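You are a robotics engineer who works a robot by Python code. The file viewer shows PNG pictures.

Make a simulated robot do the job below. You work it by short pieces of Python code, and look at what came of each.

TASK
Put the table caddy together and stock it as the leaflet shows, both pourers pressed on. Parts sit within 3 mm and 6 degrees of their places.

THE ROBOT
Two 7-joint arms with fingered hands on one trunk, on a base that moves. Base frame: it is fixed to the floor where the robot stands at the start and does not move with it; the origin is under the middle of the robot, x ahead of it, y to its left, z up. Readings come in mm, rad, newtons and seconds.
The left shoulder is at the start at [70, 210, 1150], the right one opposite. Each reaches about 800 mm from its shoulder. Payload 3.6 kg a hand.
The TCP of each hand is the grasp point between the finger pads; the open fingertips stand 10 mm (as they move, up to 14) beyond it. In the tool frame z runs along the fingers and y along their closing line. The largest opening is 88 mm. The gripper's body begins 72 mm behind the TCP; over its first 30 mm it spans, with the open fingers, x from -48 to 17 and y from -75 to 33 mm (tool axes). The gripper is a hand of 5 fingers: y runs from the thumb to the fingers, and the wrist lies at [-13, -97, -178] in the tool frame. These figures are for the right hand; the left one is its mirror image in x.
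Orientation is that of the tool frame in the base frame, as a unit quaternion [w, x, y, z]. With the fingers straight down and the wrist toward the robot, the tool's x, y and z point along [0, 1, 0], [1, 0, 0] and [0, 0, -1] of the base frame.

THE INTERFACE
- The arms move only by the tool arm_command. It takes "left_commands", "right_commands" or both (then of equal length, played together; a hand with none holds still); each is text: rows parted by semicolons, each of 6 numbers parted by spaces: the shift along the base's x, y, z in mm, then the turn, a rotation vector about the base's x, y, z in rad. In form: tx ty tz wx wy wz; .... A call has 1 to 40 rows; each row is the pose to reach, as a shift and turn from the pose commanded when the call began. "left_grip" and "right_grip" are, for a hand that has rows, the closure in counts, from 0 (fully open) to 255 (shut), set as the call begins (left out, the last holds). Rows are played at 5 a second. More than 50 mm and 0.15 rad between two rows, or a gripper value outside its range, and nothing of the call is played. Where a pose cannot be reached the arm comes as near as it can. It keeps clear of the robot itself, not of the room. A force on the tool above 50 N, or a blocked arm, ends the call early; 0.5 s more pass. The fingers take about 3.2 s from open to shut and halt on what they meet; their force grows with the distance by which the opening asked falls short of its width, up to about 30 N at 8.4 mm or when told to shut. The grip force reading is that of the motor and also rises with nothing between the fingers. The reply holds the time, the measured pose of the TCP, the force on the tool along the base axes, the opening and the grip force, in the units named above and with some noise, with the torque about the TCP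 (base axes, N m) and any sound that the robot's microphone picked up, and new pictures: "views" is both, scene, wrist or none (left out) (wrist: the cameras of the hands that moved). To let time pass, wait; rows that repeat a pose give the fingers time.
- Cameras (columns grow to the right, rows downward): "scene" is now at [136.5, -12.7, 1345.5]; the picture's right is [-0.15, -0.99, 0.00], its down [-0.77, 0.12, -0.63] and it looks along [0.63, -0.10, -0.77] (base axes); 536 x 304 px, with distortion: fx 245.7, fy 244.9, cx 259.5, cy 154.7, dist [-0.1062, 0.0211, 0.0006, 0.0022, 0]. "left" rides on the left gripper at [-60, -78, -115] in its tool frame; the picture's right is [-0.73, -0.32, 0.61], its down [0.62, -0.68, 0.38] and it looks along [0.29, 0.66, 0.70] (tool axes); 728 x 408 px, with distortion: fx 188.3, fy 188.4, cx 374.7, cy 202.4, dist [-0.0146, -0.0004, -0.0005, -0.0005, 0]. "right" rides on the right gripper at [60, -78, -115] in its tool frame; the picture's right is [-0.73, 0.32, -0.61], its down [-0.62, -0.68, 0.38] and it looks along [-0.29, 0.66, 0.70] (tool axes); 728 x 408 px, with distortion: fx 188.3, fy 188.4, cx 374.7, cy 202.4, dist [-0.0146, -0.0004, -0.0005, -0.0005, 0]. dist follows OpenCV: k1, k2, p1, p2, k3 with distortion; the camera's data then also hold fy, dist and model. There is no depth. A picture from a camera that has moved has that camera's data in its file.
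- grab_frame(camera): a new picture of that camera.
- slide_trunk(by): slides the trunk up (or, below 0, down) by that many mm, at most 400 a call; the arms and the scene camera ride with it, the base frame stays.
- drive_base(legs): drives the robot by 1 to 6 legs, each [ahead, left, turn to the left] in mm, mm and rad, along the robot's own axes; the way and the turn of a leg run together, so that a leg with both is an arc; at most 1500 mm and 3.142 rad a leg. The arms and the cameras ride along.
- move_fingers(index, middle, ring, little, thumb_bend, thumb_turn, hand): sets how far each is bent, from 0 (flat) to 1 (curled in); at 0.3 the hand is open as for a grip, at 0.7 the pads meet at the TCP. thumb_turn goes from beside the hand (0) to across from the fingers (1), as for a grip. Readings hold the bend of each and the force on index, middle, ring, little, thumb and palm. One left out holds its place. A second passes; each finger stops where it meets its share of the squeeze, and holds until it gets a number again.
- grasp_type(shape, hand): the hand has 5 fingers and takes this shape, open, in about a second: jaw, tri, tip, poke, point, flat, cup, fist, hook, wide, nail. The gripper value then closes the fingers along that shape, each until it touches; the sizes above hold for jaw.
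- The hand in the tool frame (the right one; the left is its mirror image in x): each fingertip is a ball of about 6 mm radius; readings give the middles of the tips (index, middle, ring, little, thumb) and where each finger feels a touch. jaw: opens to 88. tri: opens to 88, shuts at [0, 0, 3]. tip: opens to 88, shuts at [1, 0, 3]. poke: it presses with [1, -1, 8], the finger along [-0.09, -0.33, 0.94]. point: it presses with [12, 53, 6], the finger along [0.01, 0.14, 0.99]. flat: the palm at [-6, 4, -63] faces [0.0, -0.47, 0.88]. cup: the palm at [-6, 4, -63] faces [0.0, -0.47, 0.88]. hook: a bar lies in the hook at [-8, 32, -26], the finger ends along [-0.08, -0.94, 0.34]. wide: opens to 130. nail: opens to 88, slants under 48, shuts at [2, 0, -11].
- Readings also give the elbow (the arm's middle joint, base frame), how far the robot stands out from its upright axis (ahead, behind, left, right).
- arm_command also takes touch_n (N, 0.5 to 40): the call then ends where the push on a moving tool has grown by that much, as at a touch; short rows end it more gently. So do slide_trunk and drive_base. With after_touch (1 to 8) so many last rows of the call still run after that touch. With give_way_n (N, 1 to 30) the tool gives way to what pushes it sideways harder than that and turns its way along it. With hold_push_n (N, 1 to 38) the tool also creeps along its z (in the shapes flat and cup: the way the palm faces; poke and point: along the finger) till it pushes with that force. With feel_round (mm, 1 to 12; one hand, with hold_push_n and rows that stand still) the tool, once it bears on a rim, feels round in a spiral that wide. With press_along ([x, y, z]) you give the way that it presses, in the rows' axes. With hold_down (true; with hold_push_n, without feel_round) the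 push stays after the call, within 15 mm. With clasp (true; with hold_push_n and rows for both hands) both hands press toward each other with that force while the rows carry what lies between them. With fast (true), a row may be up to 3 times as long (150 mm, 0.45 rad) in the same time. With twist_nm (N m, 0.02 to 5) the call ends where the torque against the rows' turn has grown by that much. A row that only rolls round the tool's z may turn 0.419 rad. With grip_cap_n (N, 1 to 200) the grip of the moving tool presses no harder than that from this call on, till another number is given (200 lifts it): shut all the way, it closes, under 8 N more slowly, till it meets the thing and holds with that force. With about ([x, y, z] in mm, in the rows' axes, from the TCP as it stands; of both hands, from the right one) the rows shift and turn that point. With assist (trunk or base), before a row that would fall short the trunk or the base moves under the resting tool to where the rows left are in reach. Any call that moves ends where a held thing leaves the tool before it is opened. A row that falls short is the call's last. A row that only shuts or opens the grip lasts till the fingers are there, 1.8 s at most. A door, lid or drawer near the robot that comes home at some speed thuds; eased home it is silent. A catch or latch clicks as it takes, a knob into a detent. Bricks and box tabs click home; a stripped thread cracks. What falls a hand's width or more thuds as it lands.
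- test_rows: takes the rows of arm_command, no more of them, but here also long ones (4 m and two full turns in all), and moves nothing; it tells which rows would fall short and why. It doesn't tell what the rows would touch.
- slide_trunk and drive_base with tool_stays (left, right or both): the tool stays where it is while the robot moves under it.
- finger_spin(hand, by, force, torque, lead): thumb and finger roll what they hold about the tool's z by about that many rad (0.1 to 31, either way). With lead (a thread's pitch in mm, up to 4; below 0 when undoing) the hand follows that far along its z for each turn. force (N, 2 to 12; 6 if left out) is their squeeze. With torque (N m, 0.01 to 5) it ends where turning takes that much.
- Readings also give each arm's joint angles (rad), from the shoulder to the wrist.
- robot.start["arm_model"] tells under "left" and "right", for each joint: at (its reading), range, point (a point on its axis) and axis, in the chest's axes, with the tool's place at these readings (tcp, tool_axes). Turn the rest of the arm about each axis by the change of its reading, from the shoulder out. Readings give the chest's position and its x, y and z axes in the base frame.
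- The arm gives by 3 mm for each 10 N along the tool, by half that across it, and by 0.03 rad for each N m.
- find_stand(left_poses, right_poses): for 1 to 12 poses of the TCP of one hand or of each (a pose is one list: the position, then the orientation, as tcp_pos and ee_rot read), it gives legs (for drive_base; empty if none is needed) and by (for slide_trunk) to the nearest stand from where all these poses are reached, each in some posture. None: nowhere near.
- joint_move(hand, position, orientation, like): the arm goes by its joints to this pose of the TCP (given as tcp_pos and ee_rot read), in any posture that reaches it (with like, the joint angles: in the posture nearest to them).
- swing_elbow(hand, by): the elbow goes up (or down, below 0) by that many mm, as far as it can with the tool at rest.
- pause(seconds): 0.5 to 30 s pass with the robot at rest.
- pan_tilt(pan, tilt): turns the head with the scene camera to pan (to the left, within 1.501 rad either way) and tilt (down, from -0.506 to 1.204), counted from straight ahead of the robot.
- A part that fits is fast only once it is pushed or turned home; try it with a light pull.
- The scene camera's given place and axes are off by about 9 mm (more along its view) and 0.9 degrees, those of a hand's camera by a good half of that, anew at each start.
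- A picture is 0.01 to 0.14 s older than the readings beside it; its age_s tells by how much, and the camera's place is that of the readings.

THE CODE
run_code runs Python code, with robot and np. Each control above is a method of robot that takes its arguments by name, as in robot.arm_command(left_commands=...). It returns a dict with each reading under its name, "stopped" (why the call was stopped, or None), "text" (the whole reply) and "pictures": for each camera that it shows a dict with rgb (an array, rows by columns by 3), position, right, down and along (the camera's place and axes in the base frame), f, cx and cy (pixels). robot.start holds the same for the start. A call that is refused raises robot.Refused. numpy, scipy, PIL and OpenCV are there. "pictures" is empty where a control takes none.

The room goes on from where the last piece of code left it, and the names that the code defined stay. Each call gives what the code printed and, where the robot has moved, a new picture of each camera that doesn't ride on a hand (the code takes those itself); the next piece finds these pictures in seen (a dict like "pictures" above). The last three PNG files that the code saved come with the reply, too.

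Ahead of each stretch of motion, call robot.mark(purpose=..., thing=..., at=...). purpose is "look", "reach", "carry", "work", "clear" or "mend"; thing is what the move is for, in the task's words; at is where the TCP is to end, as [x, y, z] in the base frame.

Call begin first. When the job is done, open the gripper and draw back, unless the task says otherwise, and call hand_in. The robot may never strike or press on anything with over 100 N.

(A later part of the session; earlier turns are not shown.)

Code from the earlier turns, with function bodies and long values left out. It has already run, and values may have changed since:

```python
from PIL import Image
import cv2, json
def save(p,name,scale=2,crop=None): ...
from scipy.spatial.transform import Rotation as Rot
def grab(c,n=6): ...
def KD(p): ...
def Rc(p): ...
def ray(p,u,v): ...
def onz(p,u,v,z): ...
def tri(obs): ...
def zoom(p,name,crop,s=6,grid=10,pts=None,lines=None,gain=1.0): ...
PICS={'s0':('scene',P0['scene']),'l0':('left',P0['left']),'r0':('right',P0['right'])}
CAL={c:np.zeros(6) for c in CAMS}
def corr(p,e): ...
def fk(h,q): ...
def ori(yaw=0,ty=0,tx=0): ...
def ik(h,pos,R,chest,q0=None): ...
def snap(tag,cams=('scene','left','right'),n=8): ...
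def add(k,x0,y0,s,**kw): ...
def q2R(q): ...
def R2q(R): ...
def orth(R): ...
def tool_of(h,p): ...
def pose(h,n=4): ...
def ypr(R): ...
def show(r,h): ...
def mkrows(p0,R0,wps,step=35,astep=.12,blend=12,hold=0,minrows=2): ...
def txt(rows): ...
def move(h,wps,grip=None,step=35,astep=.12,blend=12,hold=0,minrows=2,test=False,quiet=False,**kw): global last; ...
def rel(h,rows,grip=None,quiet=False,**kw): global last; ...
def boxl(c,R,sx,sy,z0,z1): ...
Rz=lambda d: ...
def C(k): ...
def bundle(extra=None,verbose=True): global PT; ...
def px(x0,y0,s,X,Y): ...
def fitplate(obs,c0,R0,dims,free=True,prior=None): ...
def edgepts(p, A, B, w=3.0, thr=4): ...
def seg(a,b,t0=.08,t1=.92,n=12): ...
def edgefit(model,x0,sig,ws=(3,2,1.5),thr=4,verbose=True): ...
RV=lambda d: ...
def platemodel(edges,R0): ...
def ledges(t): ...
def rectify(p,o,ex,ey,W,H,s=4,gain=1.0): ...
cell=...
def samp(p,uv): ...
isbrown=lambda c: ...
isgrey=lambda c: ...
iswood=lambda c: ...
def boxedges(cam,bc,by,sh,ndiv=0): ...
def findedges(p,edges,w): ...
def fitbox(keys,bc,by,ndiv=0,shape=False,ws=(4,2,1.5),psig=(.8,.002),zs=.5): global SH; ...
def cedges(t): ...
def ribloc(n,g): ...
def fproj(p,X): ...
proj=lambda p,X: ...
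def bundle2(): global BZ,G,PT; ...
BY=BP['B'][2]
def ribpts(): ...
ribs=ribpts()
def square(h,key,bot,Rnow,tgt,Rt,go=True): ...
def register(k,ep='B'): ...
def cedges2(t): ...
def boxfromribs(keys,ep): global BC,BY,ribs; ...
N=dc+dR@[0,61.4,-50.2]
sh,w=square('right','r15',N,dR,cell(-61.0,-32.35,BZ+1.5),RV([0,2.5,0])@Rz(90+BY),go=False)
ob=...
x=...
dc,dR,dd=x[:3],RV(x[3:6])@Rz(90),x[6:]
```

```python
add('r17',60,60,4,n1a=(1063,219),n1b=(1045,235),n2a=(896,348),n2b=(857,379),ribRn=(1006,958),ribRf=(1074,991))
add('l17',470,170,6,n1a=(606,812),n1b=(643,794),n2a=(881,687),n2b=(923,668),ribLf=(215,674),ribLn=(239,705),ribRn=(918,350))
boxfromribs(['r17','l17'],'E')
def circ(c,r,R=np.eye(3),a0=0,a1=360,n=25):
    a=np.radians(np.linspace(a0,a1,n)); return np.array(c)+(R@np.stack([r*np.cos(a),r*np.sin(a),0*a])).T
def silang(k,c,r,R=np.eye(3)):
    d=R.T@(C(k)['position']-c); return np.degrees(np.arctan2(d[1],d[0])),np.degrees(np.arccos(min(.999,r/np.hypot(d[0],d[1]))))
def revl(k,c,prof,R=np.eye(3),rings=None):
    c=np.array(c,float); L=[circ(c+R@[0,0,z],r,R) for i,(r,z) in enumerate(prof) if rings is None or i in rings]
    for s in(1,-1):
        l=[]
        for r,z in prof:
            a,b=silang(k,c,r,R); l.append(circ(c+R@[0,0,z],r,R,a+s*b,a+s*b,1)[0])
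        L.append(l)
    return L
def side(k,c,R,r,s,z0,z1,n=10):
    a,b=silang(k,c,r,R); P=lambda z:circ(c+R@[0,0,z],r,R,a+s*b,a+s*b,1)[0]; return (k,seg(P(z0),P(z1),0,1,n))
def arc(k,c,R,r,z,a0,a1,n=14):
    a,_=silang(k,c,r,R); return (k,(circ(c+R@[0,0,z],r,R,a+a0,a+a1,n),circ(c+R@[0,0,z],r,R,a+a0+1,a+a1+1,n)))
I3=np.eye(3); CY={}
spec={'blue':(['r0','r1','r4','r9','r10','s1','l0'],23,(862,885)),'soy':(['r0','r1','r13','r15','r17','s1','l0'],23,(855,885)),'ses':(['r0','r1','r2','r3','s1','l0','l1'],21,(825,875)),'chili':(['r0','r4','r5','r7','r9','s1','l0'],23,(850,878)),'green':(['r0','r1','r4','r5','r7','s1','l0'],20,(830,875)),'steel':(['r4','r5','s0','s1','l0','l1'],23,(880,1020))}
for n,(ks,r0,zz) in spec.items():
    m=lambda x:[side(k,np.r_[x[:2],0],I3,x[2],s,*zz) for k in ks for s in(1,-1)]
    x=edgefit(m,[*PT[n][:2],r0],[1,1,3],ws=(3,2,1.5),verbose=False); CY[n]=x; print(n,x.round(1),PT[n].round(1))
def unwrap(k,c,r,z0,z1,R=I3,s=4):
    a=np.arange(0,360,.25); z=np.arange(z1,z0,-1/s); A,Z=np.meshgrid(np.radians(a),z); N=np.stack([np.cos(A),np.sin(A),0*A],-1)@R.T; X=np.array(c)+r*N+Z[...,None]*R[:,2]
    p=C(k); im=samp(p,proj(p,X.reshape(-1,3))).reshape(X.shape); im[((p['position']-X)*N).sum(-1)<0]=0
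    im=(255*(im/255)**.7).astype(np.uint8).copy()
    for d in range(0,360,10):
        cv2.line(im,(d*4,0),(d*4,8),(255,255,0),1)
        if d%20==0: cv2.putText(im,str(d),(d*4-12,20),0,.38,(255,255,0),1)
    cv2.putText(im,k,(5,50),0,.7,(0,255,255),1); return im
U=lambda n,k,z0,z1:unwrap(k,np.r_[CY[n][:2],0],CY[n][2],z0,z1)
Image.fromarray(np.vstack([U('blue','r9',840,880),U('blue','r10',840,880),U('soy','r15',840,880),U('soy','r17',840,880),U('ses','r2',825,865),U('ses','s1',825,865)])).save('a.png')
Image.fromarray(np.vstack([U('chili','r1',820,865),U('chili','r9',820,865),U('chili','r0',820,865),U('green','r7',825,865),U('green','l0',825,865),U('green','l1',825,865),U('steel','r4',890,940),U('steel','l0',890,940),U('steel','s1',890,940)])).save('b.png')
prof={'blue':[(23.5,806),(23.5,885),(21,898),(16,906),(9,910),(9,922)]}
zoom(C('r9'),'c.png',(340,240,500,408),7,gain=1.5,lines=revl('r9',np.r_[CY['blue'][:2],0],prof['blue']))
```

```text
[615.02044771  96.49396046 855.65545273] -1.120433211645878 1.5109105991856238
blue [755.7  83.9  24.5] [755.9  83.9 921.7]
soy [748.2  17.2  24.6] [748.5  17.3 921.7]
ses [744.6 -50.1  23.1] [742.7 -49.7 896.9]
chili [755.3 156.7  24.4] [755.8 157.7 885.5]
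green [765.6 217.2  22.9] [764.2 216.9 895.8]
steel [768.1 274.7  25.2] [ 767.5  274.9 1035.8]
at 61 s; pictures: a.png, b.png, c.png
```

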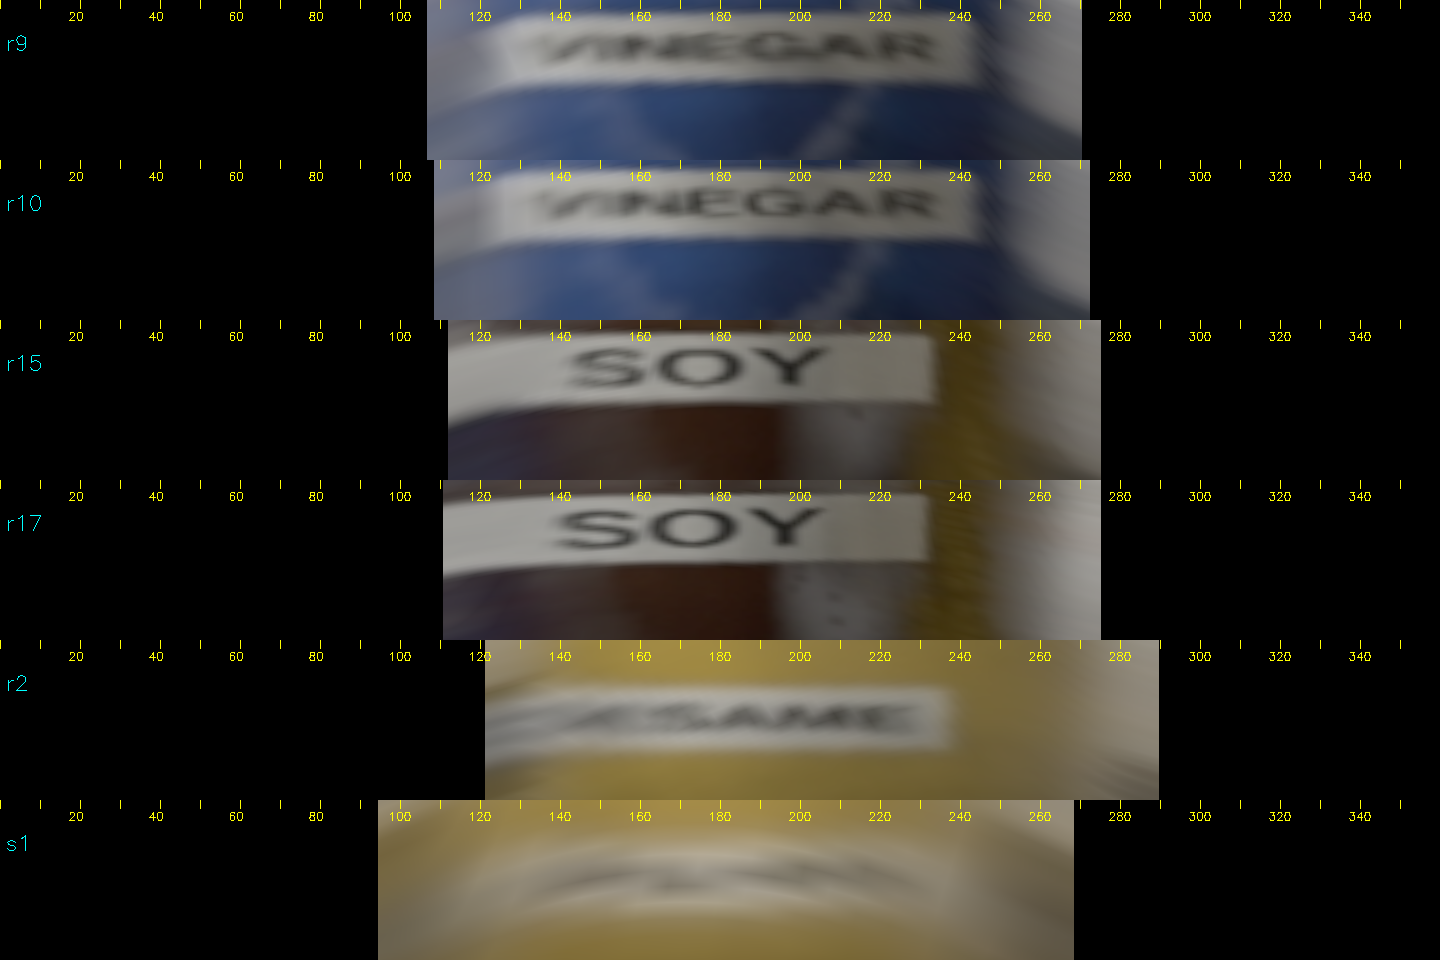

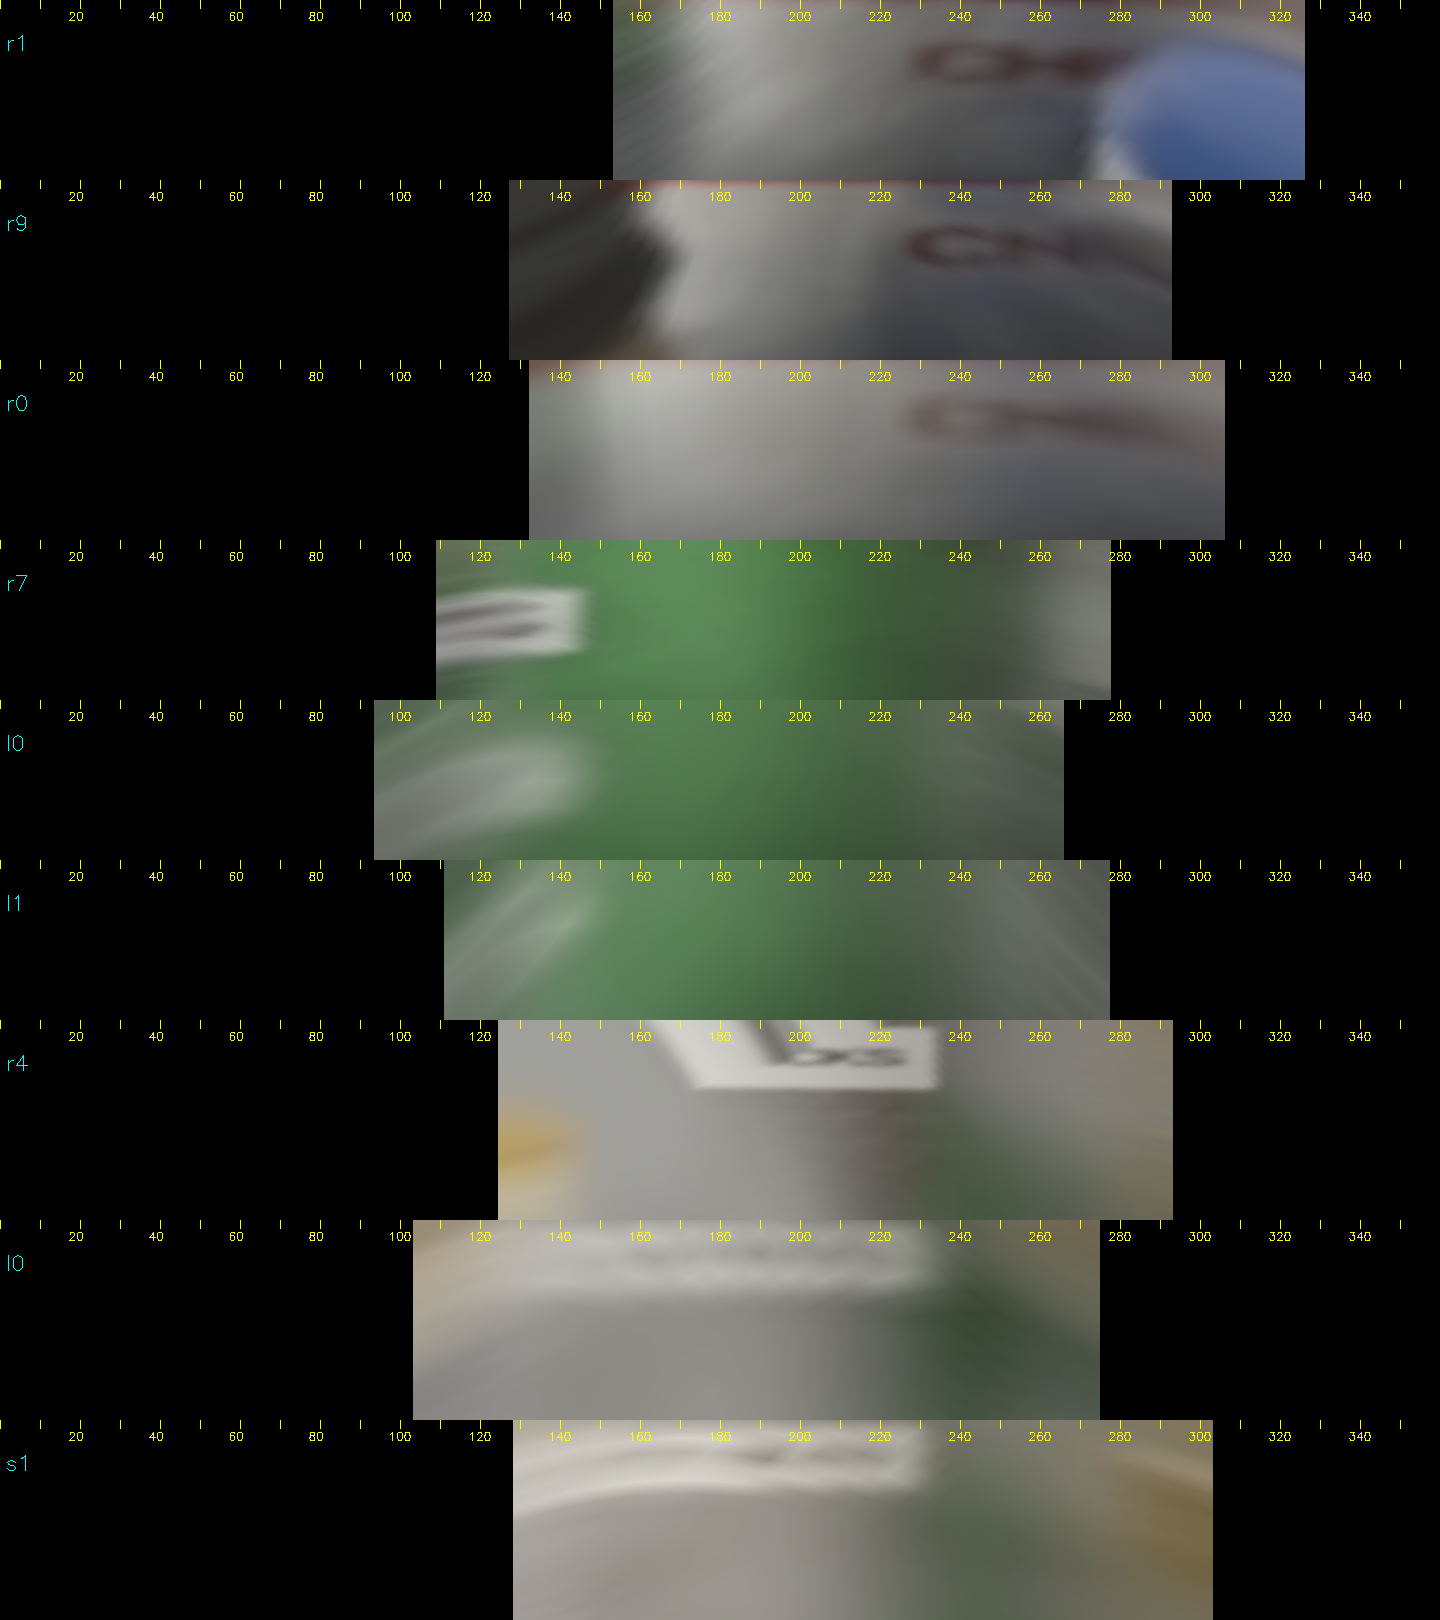

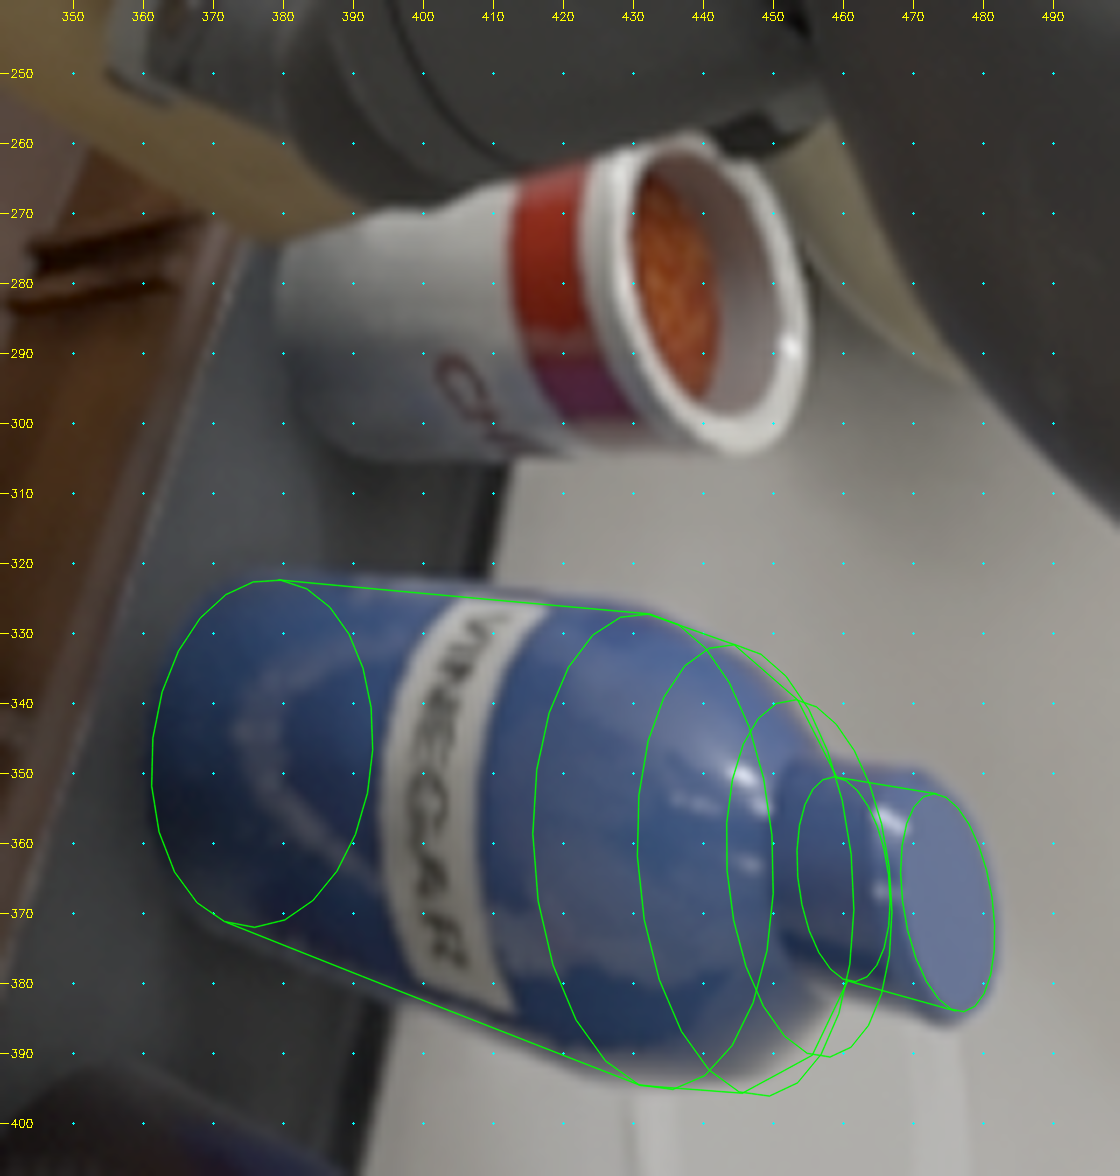

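```python
def chain(pts,n=5):
    pts=np.array(pts,float); return np.concatenate([np.linspace(a,b,n) for a,b in zip(pts,pts[1:])])
def handsph(h,w):
    t=w/2+6.5; b=25+.55*t
    S=[chain([(7.5,t,3,6.5),(8,(t+b)/2+2,-12,7),(9,b-4,-29,7.5),(10,23,-58,10)]),
       chain([(-7.5,t,3,6.5),(-7.5,(t+b)/2+3,-11,7),(-7,b,-27,7.5),(-7,24,-57,10)]),
       chain([(-21,-6,-48,6.5),(-22,-8,-30,7),(-23,12,-22,8),(-23,23,-58,10)]),
       chain([(-31,-7,-52,6.5),(-34,-8,-36,7),(-37,10,-30,8),(-39,19,-62,9)]),
       chain([(0,-t,3,7),(0,-t-5,-20,9),(2,-t*.55-17,-45,12),(3,-27,-80,15)])]
    for x in (7,-7,-21,-35): S.append(chain([(x,20,-63,12),(x,-10,-85,14),(x*.7-4,-40,-110,20)]))
    S.append(chain([(-13,-58,-127,32),(-13,-97,-178,42)]))
    S.append(chain([(15,-62,-135,7),(62,-85,-125,7)])); S.append(chain([(62,-83,-120,13),(67,-94,-132,14)],2))
    S=np.concatenate(S)
    if h=='left': S[:,0]*=-1
    return S
def drawsph(k,name,crop,s,h,p,R,w,gain=1.6):
    c=C(k); S=handsph(h,w); X=p+S[:,:3]@R.T; L=[]
    for x,r in zip(X,S[:,3]):
        d=x-c['position']
        if np.linalg.norm(d)<r*2.2: continue
        d/=np.linalg.norm(d); u=np.cross(d,[0,.1,1]);u/=np.linalg.norm(u);L.append(circ(x,r,np.array([u,np.cross(d,u),d]).T,n=13))
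    zoom(c,name,crop,s,grid=0,lines=L[::2],gain=gain)
p,R=tool_of('right',PICS['r9'][1]); drawsph('s9','a.png',(110,70,220,200),9,'right',p,R,0)
p,R=tool_of('right',PICS['r8'][1]); drawsph('s8','b.png',(380,100,510,200),9,'right',p,R,26)
tips=np.array([[7.9,18.8,2.8],[-7.3,18.0,2.6],[-0.2,-20.0,1.4]]); c=C('r8');L=[]
for x in p+tips@R.T:
    d=x-c['position'];d/=np.linalg.norm(d); u=np.cross(d,[0,.1,1]);u/=np.linalg.norm(u);L.append(circ(x,6,np.array([u,np.cross(d,u),d]).T))
zoom(c,'c.png',(320,160,440,290),8,lines=L,gain=1.5)
```

```text
at 61 s; pictures: a.png, b.png, c.png
```

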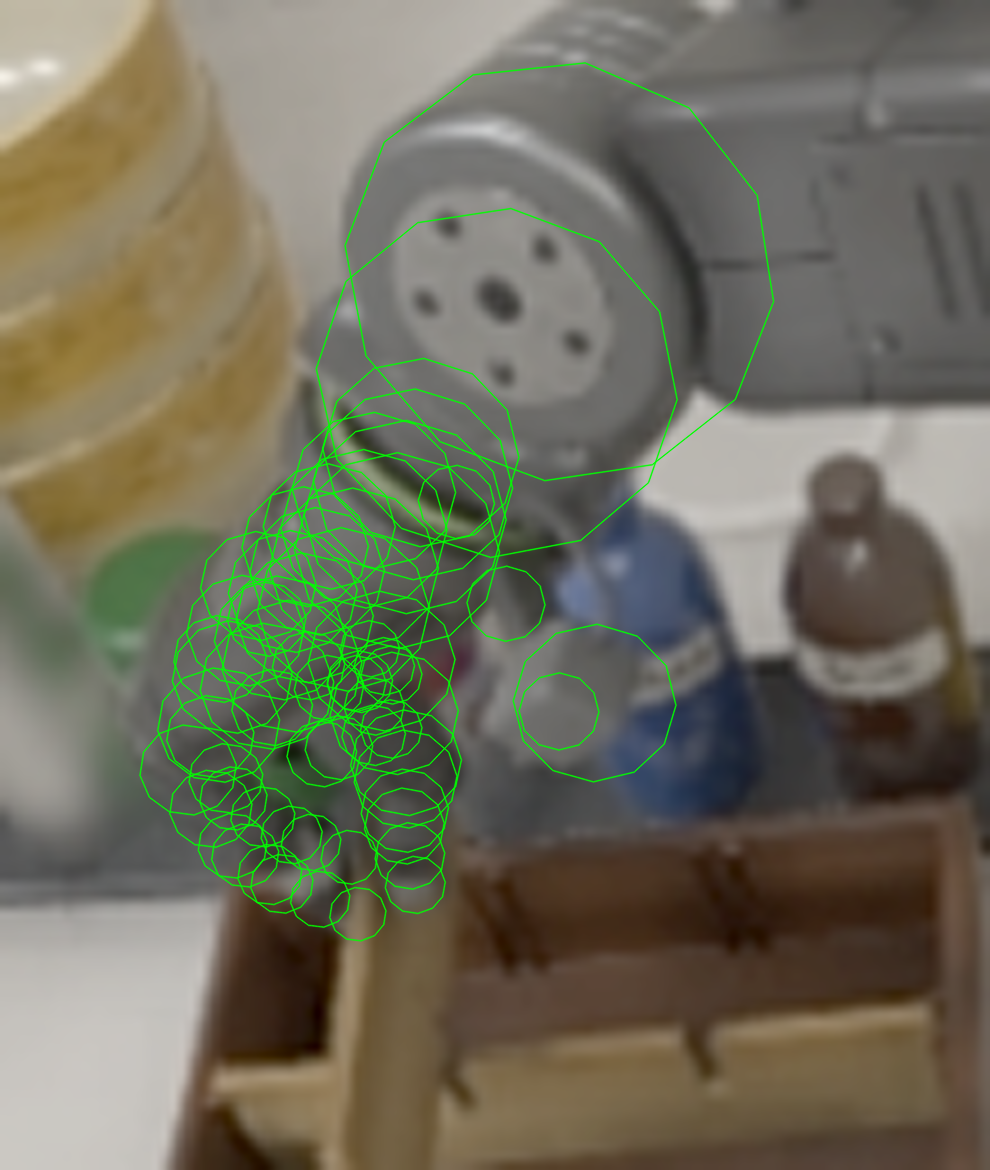

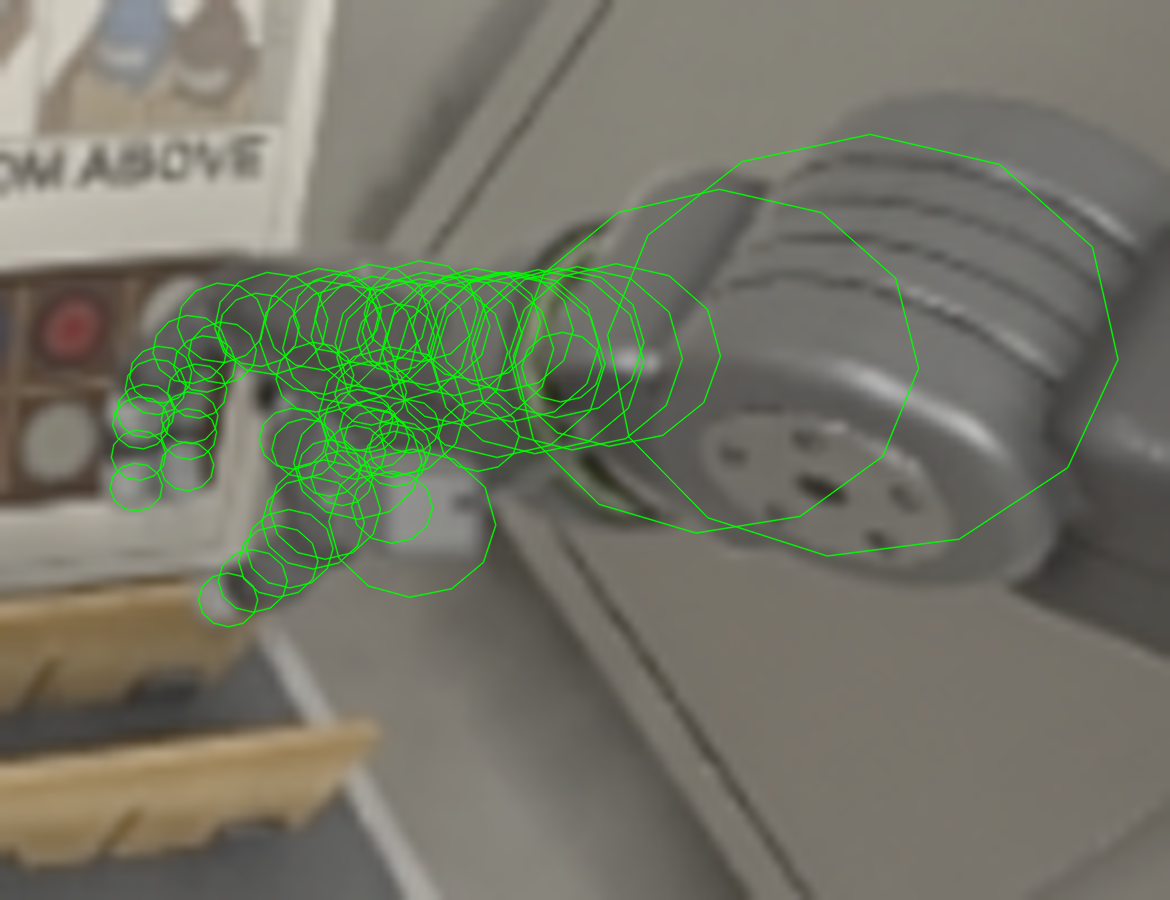

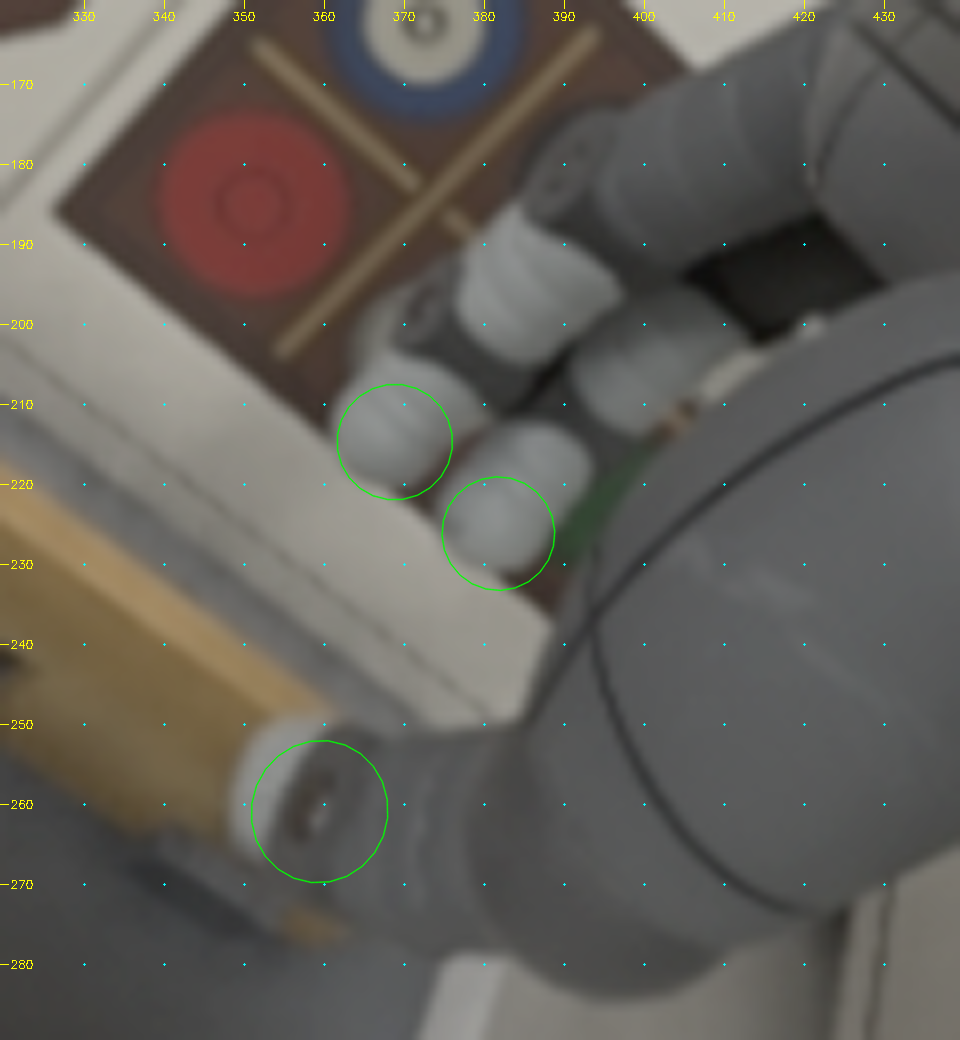

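```python
robot.mark(purpose="clear",thing="second cross divider",at=[640,62,900])
rel('right',[[0,0,0]],grip=195,quiet=True); print(last['right_grip_width'])
g=np.array([755.8,83.9,918.5])
robot.mark(purpose="reach",thing="vinegar bottle",at=list(g))
p,R=pose('right')
wps=[((p[0],p[1],895),R),((700,72,955),ori(70)),((g[0],g[1],955),ori(64)),(g,ori(64))]
move('right',wps,test=True,step=24,blend=9)
move('right',wps,grip=135,step=24,blend=9)
snap('18')
PB=[(24.5,0),(24.5,74),(23.5,83),(21,92),(16,100),(10,104),(10,116)]
zoom(C('r18'),'a.png',(130,100,500,408),4,gain=1.5,lines=revl('r18',(755.8,83.9,805.7),PB,rings=(0,5,6)),pts=ribs,grid=0)
zoom(C('l18'),'b.png',(420,130,690,335),5,gain=1.4,grid=0,pts=ribs)
```

```text
20.3
12 every row is in reach
right fingertips at the last pose, as now bent (base frame): [[759.0, 102.0, 914.0], [771.0, 95.0, 915.0], [774.0, 69.0, 966.0], [782.0, 63.0, 970.0], [750.0, 68.0, 915.0]]
t 65.8 stopped: None
   tcp_pos [758.2, 84.2, 918.0]
   wrist_force [1.2, -0.5, 0.2]
   torque [0.02, 0.03, 0.0]
   grip_width 40.2
   finger_force 0.0
   finger forces [0.0, 0.1, 0.1, 0.0, 0.0, 0.0]
   fingertips [[7.8, 28.4, 4.7], [-7.1, 26.4, 2.6], [-20.5, -5.7, -47.1], [-30.5, -6.8, -51.7], [-0.5, -27.7, 3.1]]
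   joint angles [1.543, 0.002, -1.744, 0.972, 1.775, -0.773, -0.213]
   ypr [ 0.11  0.03 63.99] chest [163.7, -48.0, 1153.6]
  >> right joints allow a turn about the tool's z of: [1.571, -0.349]
at 66 s; pictures: scene, a.png, b.png
```

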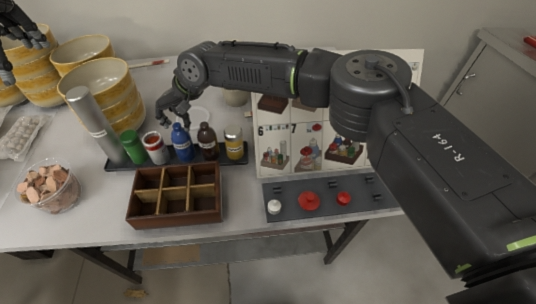

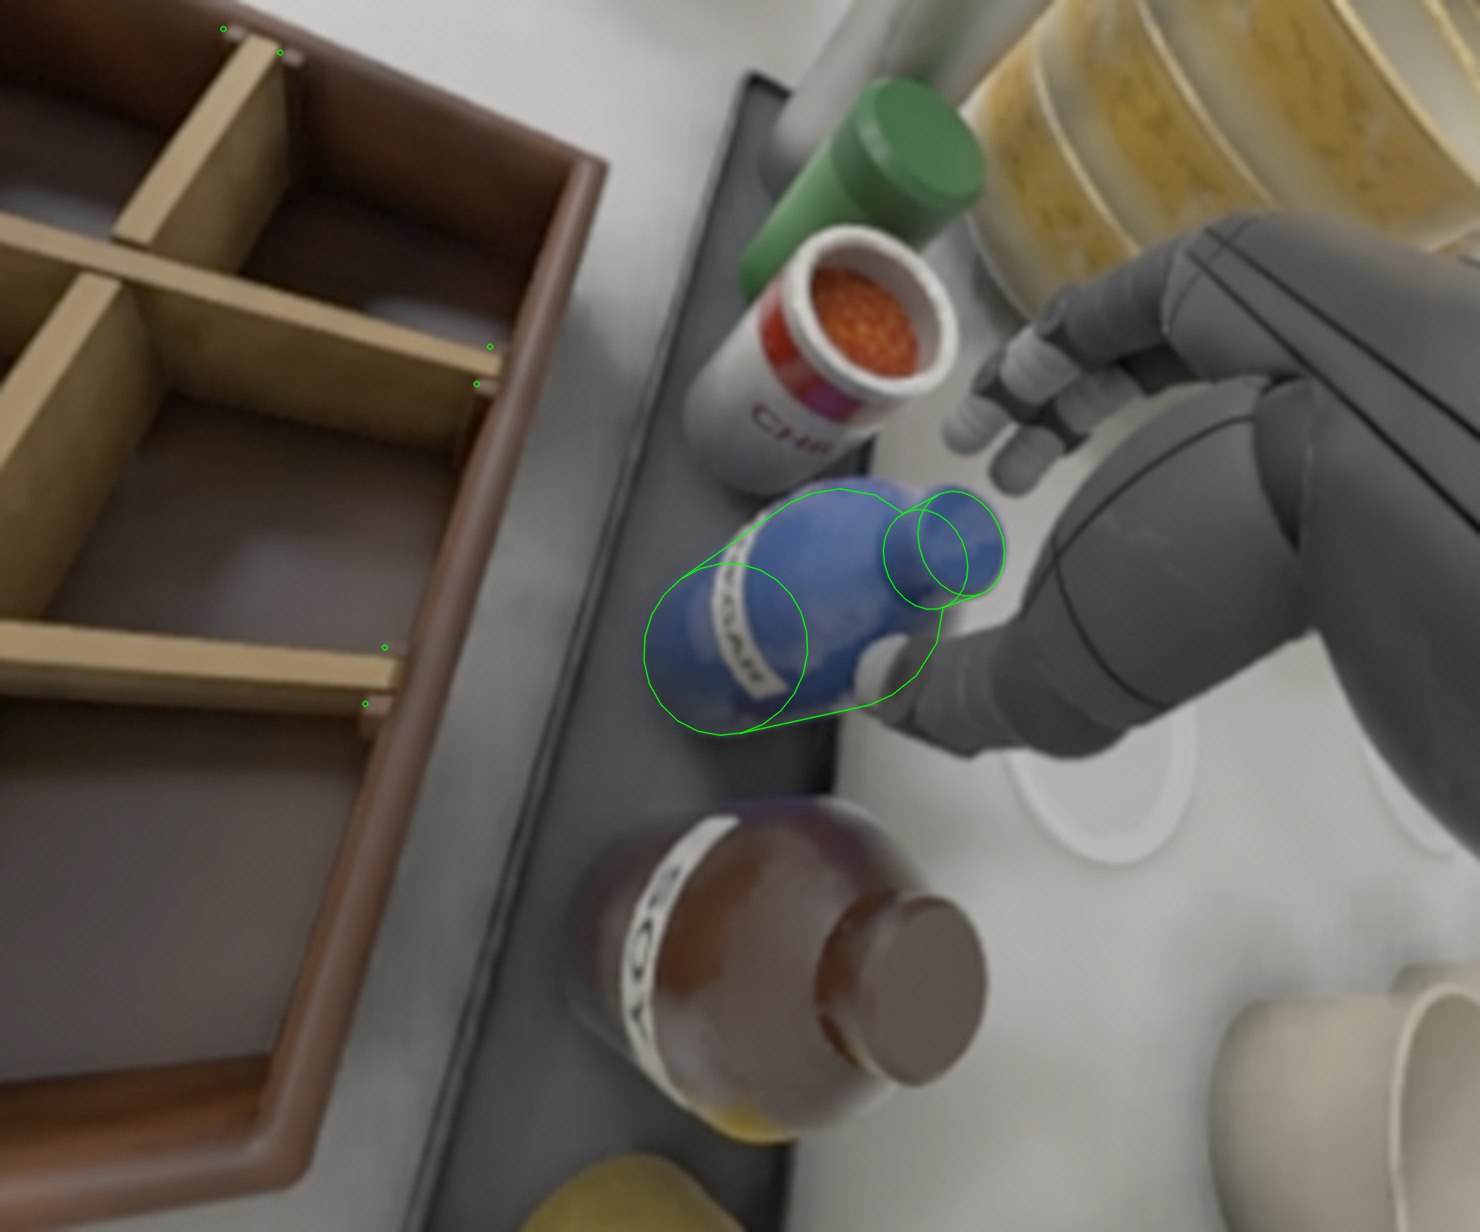

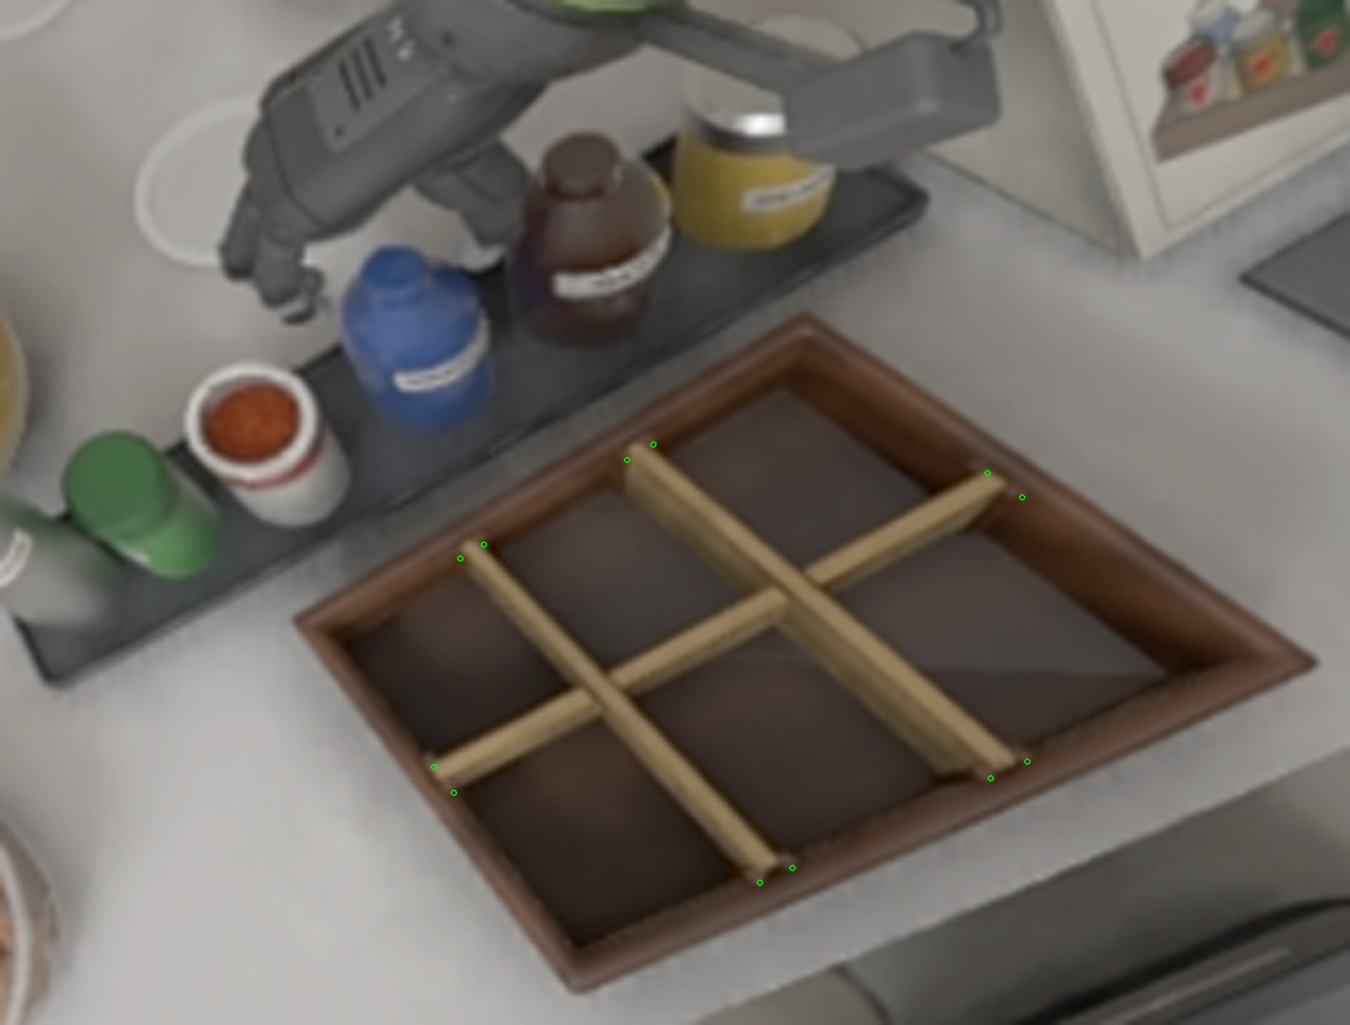

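```python
add('r18',130,100,4,ribLn=(235,32),ribLf=(291,57),f1b=(486,387),f2b=(376,708))
add('l18',420,130,5,n1a=(756,877),n1b=(787,862),n2a=(985,772),n2b=(1020,756),ribLf=(430,762),ribLn=(450,788),ribRn=(1016,492))
boxfromribs(['r18','l18'],'F')
p,R=tool_of('right',PICS['r18'][1]); c0=corr(PICS['r18'][1],CAL['right']); nk=onz(c0,*px(130,100,4,962,541),921.7); print(nk,p)
print('soy',onz(C('r18'),*px(130,100,4,923,990),921.7))
e=nk-p
rel('right',[[e[0],e[1],0]]*2,grip=255,quiet=True)
if last['right_finger forces'][4]<15: rel('right',[[0,0,0]],grip=255,quiet=True)
show(last,'right')
if min(last['right_finger forces'][0],last['right_finger forces'][1])>4:
    robot.mark(purpose="carry",thing="vinegar bottle",at=list(cell(32.4,64.7,919)))
    p,R=pose('right')
    move('right',[((p[0],p[1],992),R),(cell(32.4,64.7,992),ori(58)),(cell(32.4,64.7,976),ori(58))],step=20,blend=7)
    snap('19')
    save(PICS['r19'][1],'a.png',2)
    zoom(C('l19'),'b.png',(420,130,690,335),5,gain=1.4,grid=0,pts=ribs); zoom(C('s19'),'c.png',(100,100,240,235),8,gain=1.7,pts=ribs,grid=0)
```

```text
[616.75678311  96.0282629  855.65545273] -1.2069179976323563 0.7849336303011765
[755.70929376  84.05096527 921.7       ] [758.46824319  83.54140244 917.88396612]
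soy [747.2624769   17.25534675 921.7       ]
t 67.5 stopped: None
   tcp_pos [755.2, 83.5, 917.4]
   wrist_force [-0.5, 0.7, -0.7]
   torque [0.09, -0.02, -0.01]
   grip_width 11.9
   finger_force 29.7
   finger forces [13.6, 11.6, 0.0, 0.0, 27.9, 0.0]
   fingertips [[6.4, 10.0, 3.6], [-8.8, 12.0, 2.3], [-21.0, -5.7, -50.1], [-30.4, -6.5, -54.5], [-1.3, -14.3, 2.1]]
   joint angles [1.545, 0.005, -1.747, 0.986, 1.77, -0.77, -0.201]
   ypr [ 0.11  0.03 63.99] chest [163.8, -48.0, 1153.6]
  >> right_mean force: [-0.13, 0.33, 0.33]
  >> right_touch: [[5.8, 7.1, 4.0], [-7.3, 9.1, 3.7], -, -, [-0.7, -10.7, 2.2]]
  >> right joints allow a turn about the tool's z of: [1.571, -0.524]
t 70.5 stopped: None
   tcp_pos [650.7, 162.7, 976.4]
   wrist_force [-0.4, -0.2, -2.9]
   torque [-0.02, 0.0, -0.01]
   grip_width 9.8
   finger_force 30.0
   finger forces [18.8, 18.4, 0.0, 0.0, 28.0, 0.0]
   fingertips [[8.3, 10.4, 3.8], [-8.8, 12.0, 2.3], [-21.0, -2.8, -55.7], [-31.7, -5.3, -60.8], [-0.2, -13.0, 2.2]]
   joint angles [1.681, -0.066, -1.695, 1.361, 1.398, -0.881, 0.522]
   ypr [ 0.   0.  58.2] chest [164.0, -47.8, 1153.4]
  >> right_touch: [[6.2, 8.4, 3.9], [-6.7, 9.5, 4.4], -, -, [-0.7, -10.2, 2.6]]
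  >> right joints allow a turn about the tool's z of: [1.047, -1.047]
at 71 s; pictures: scene, a.png, b.png, c.png
```

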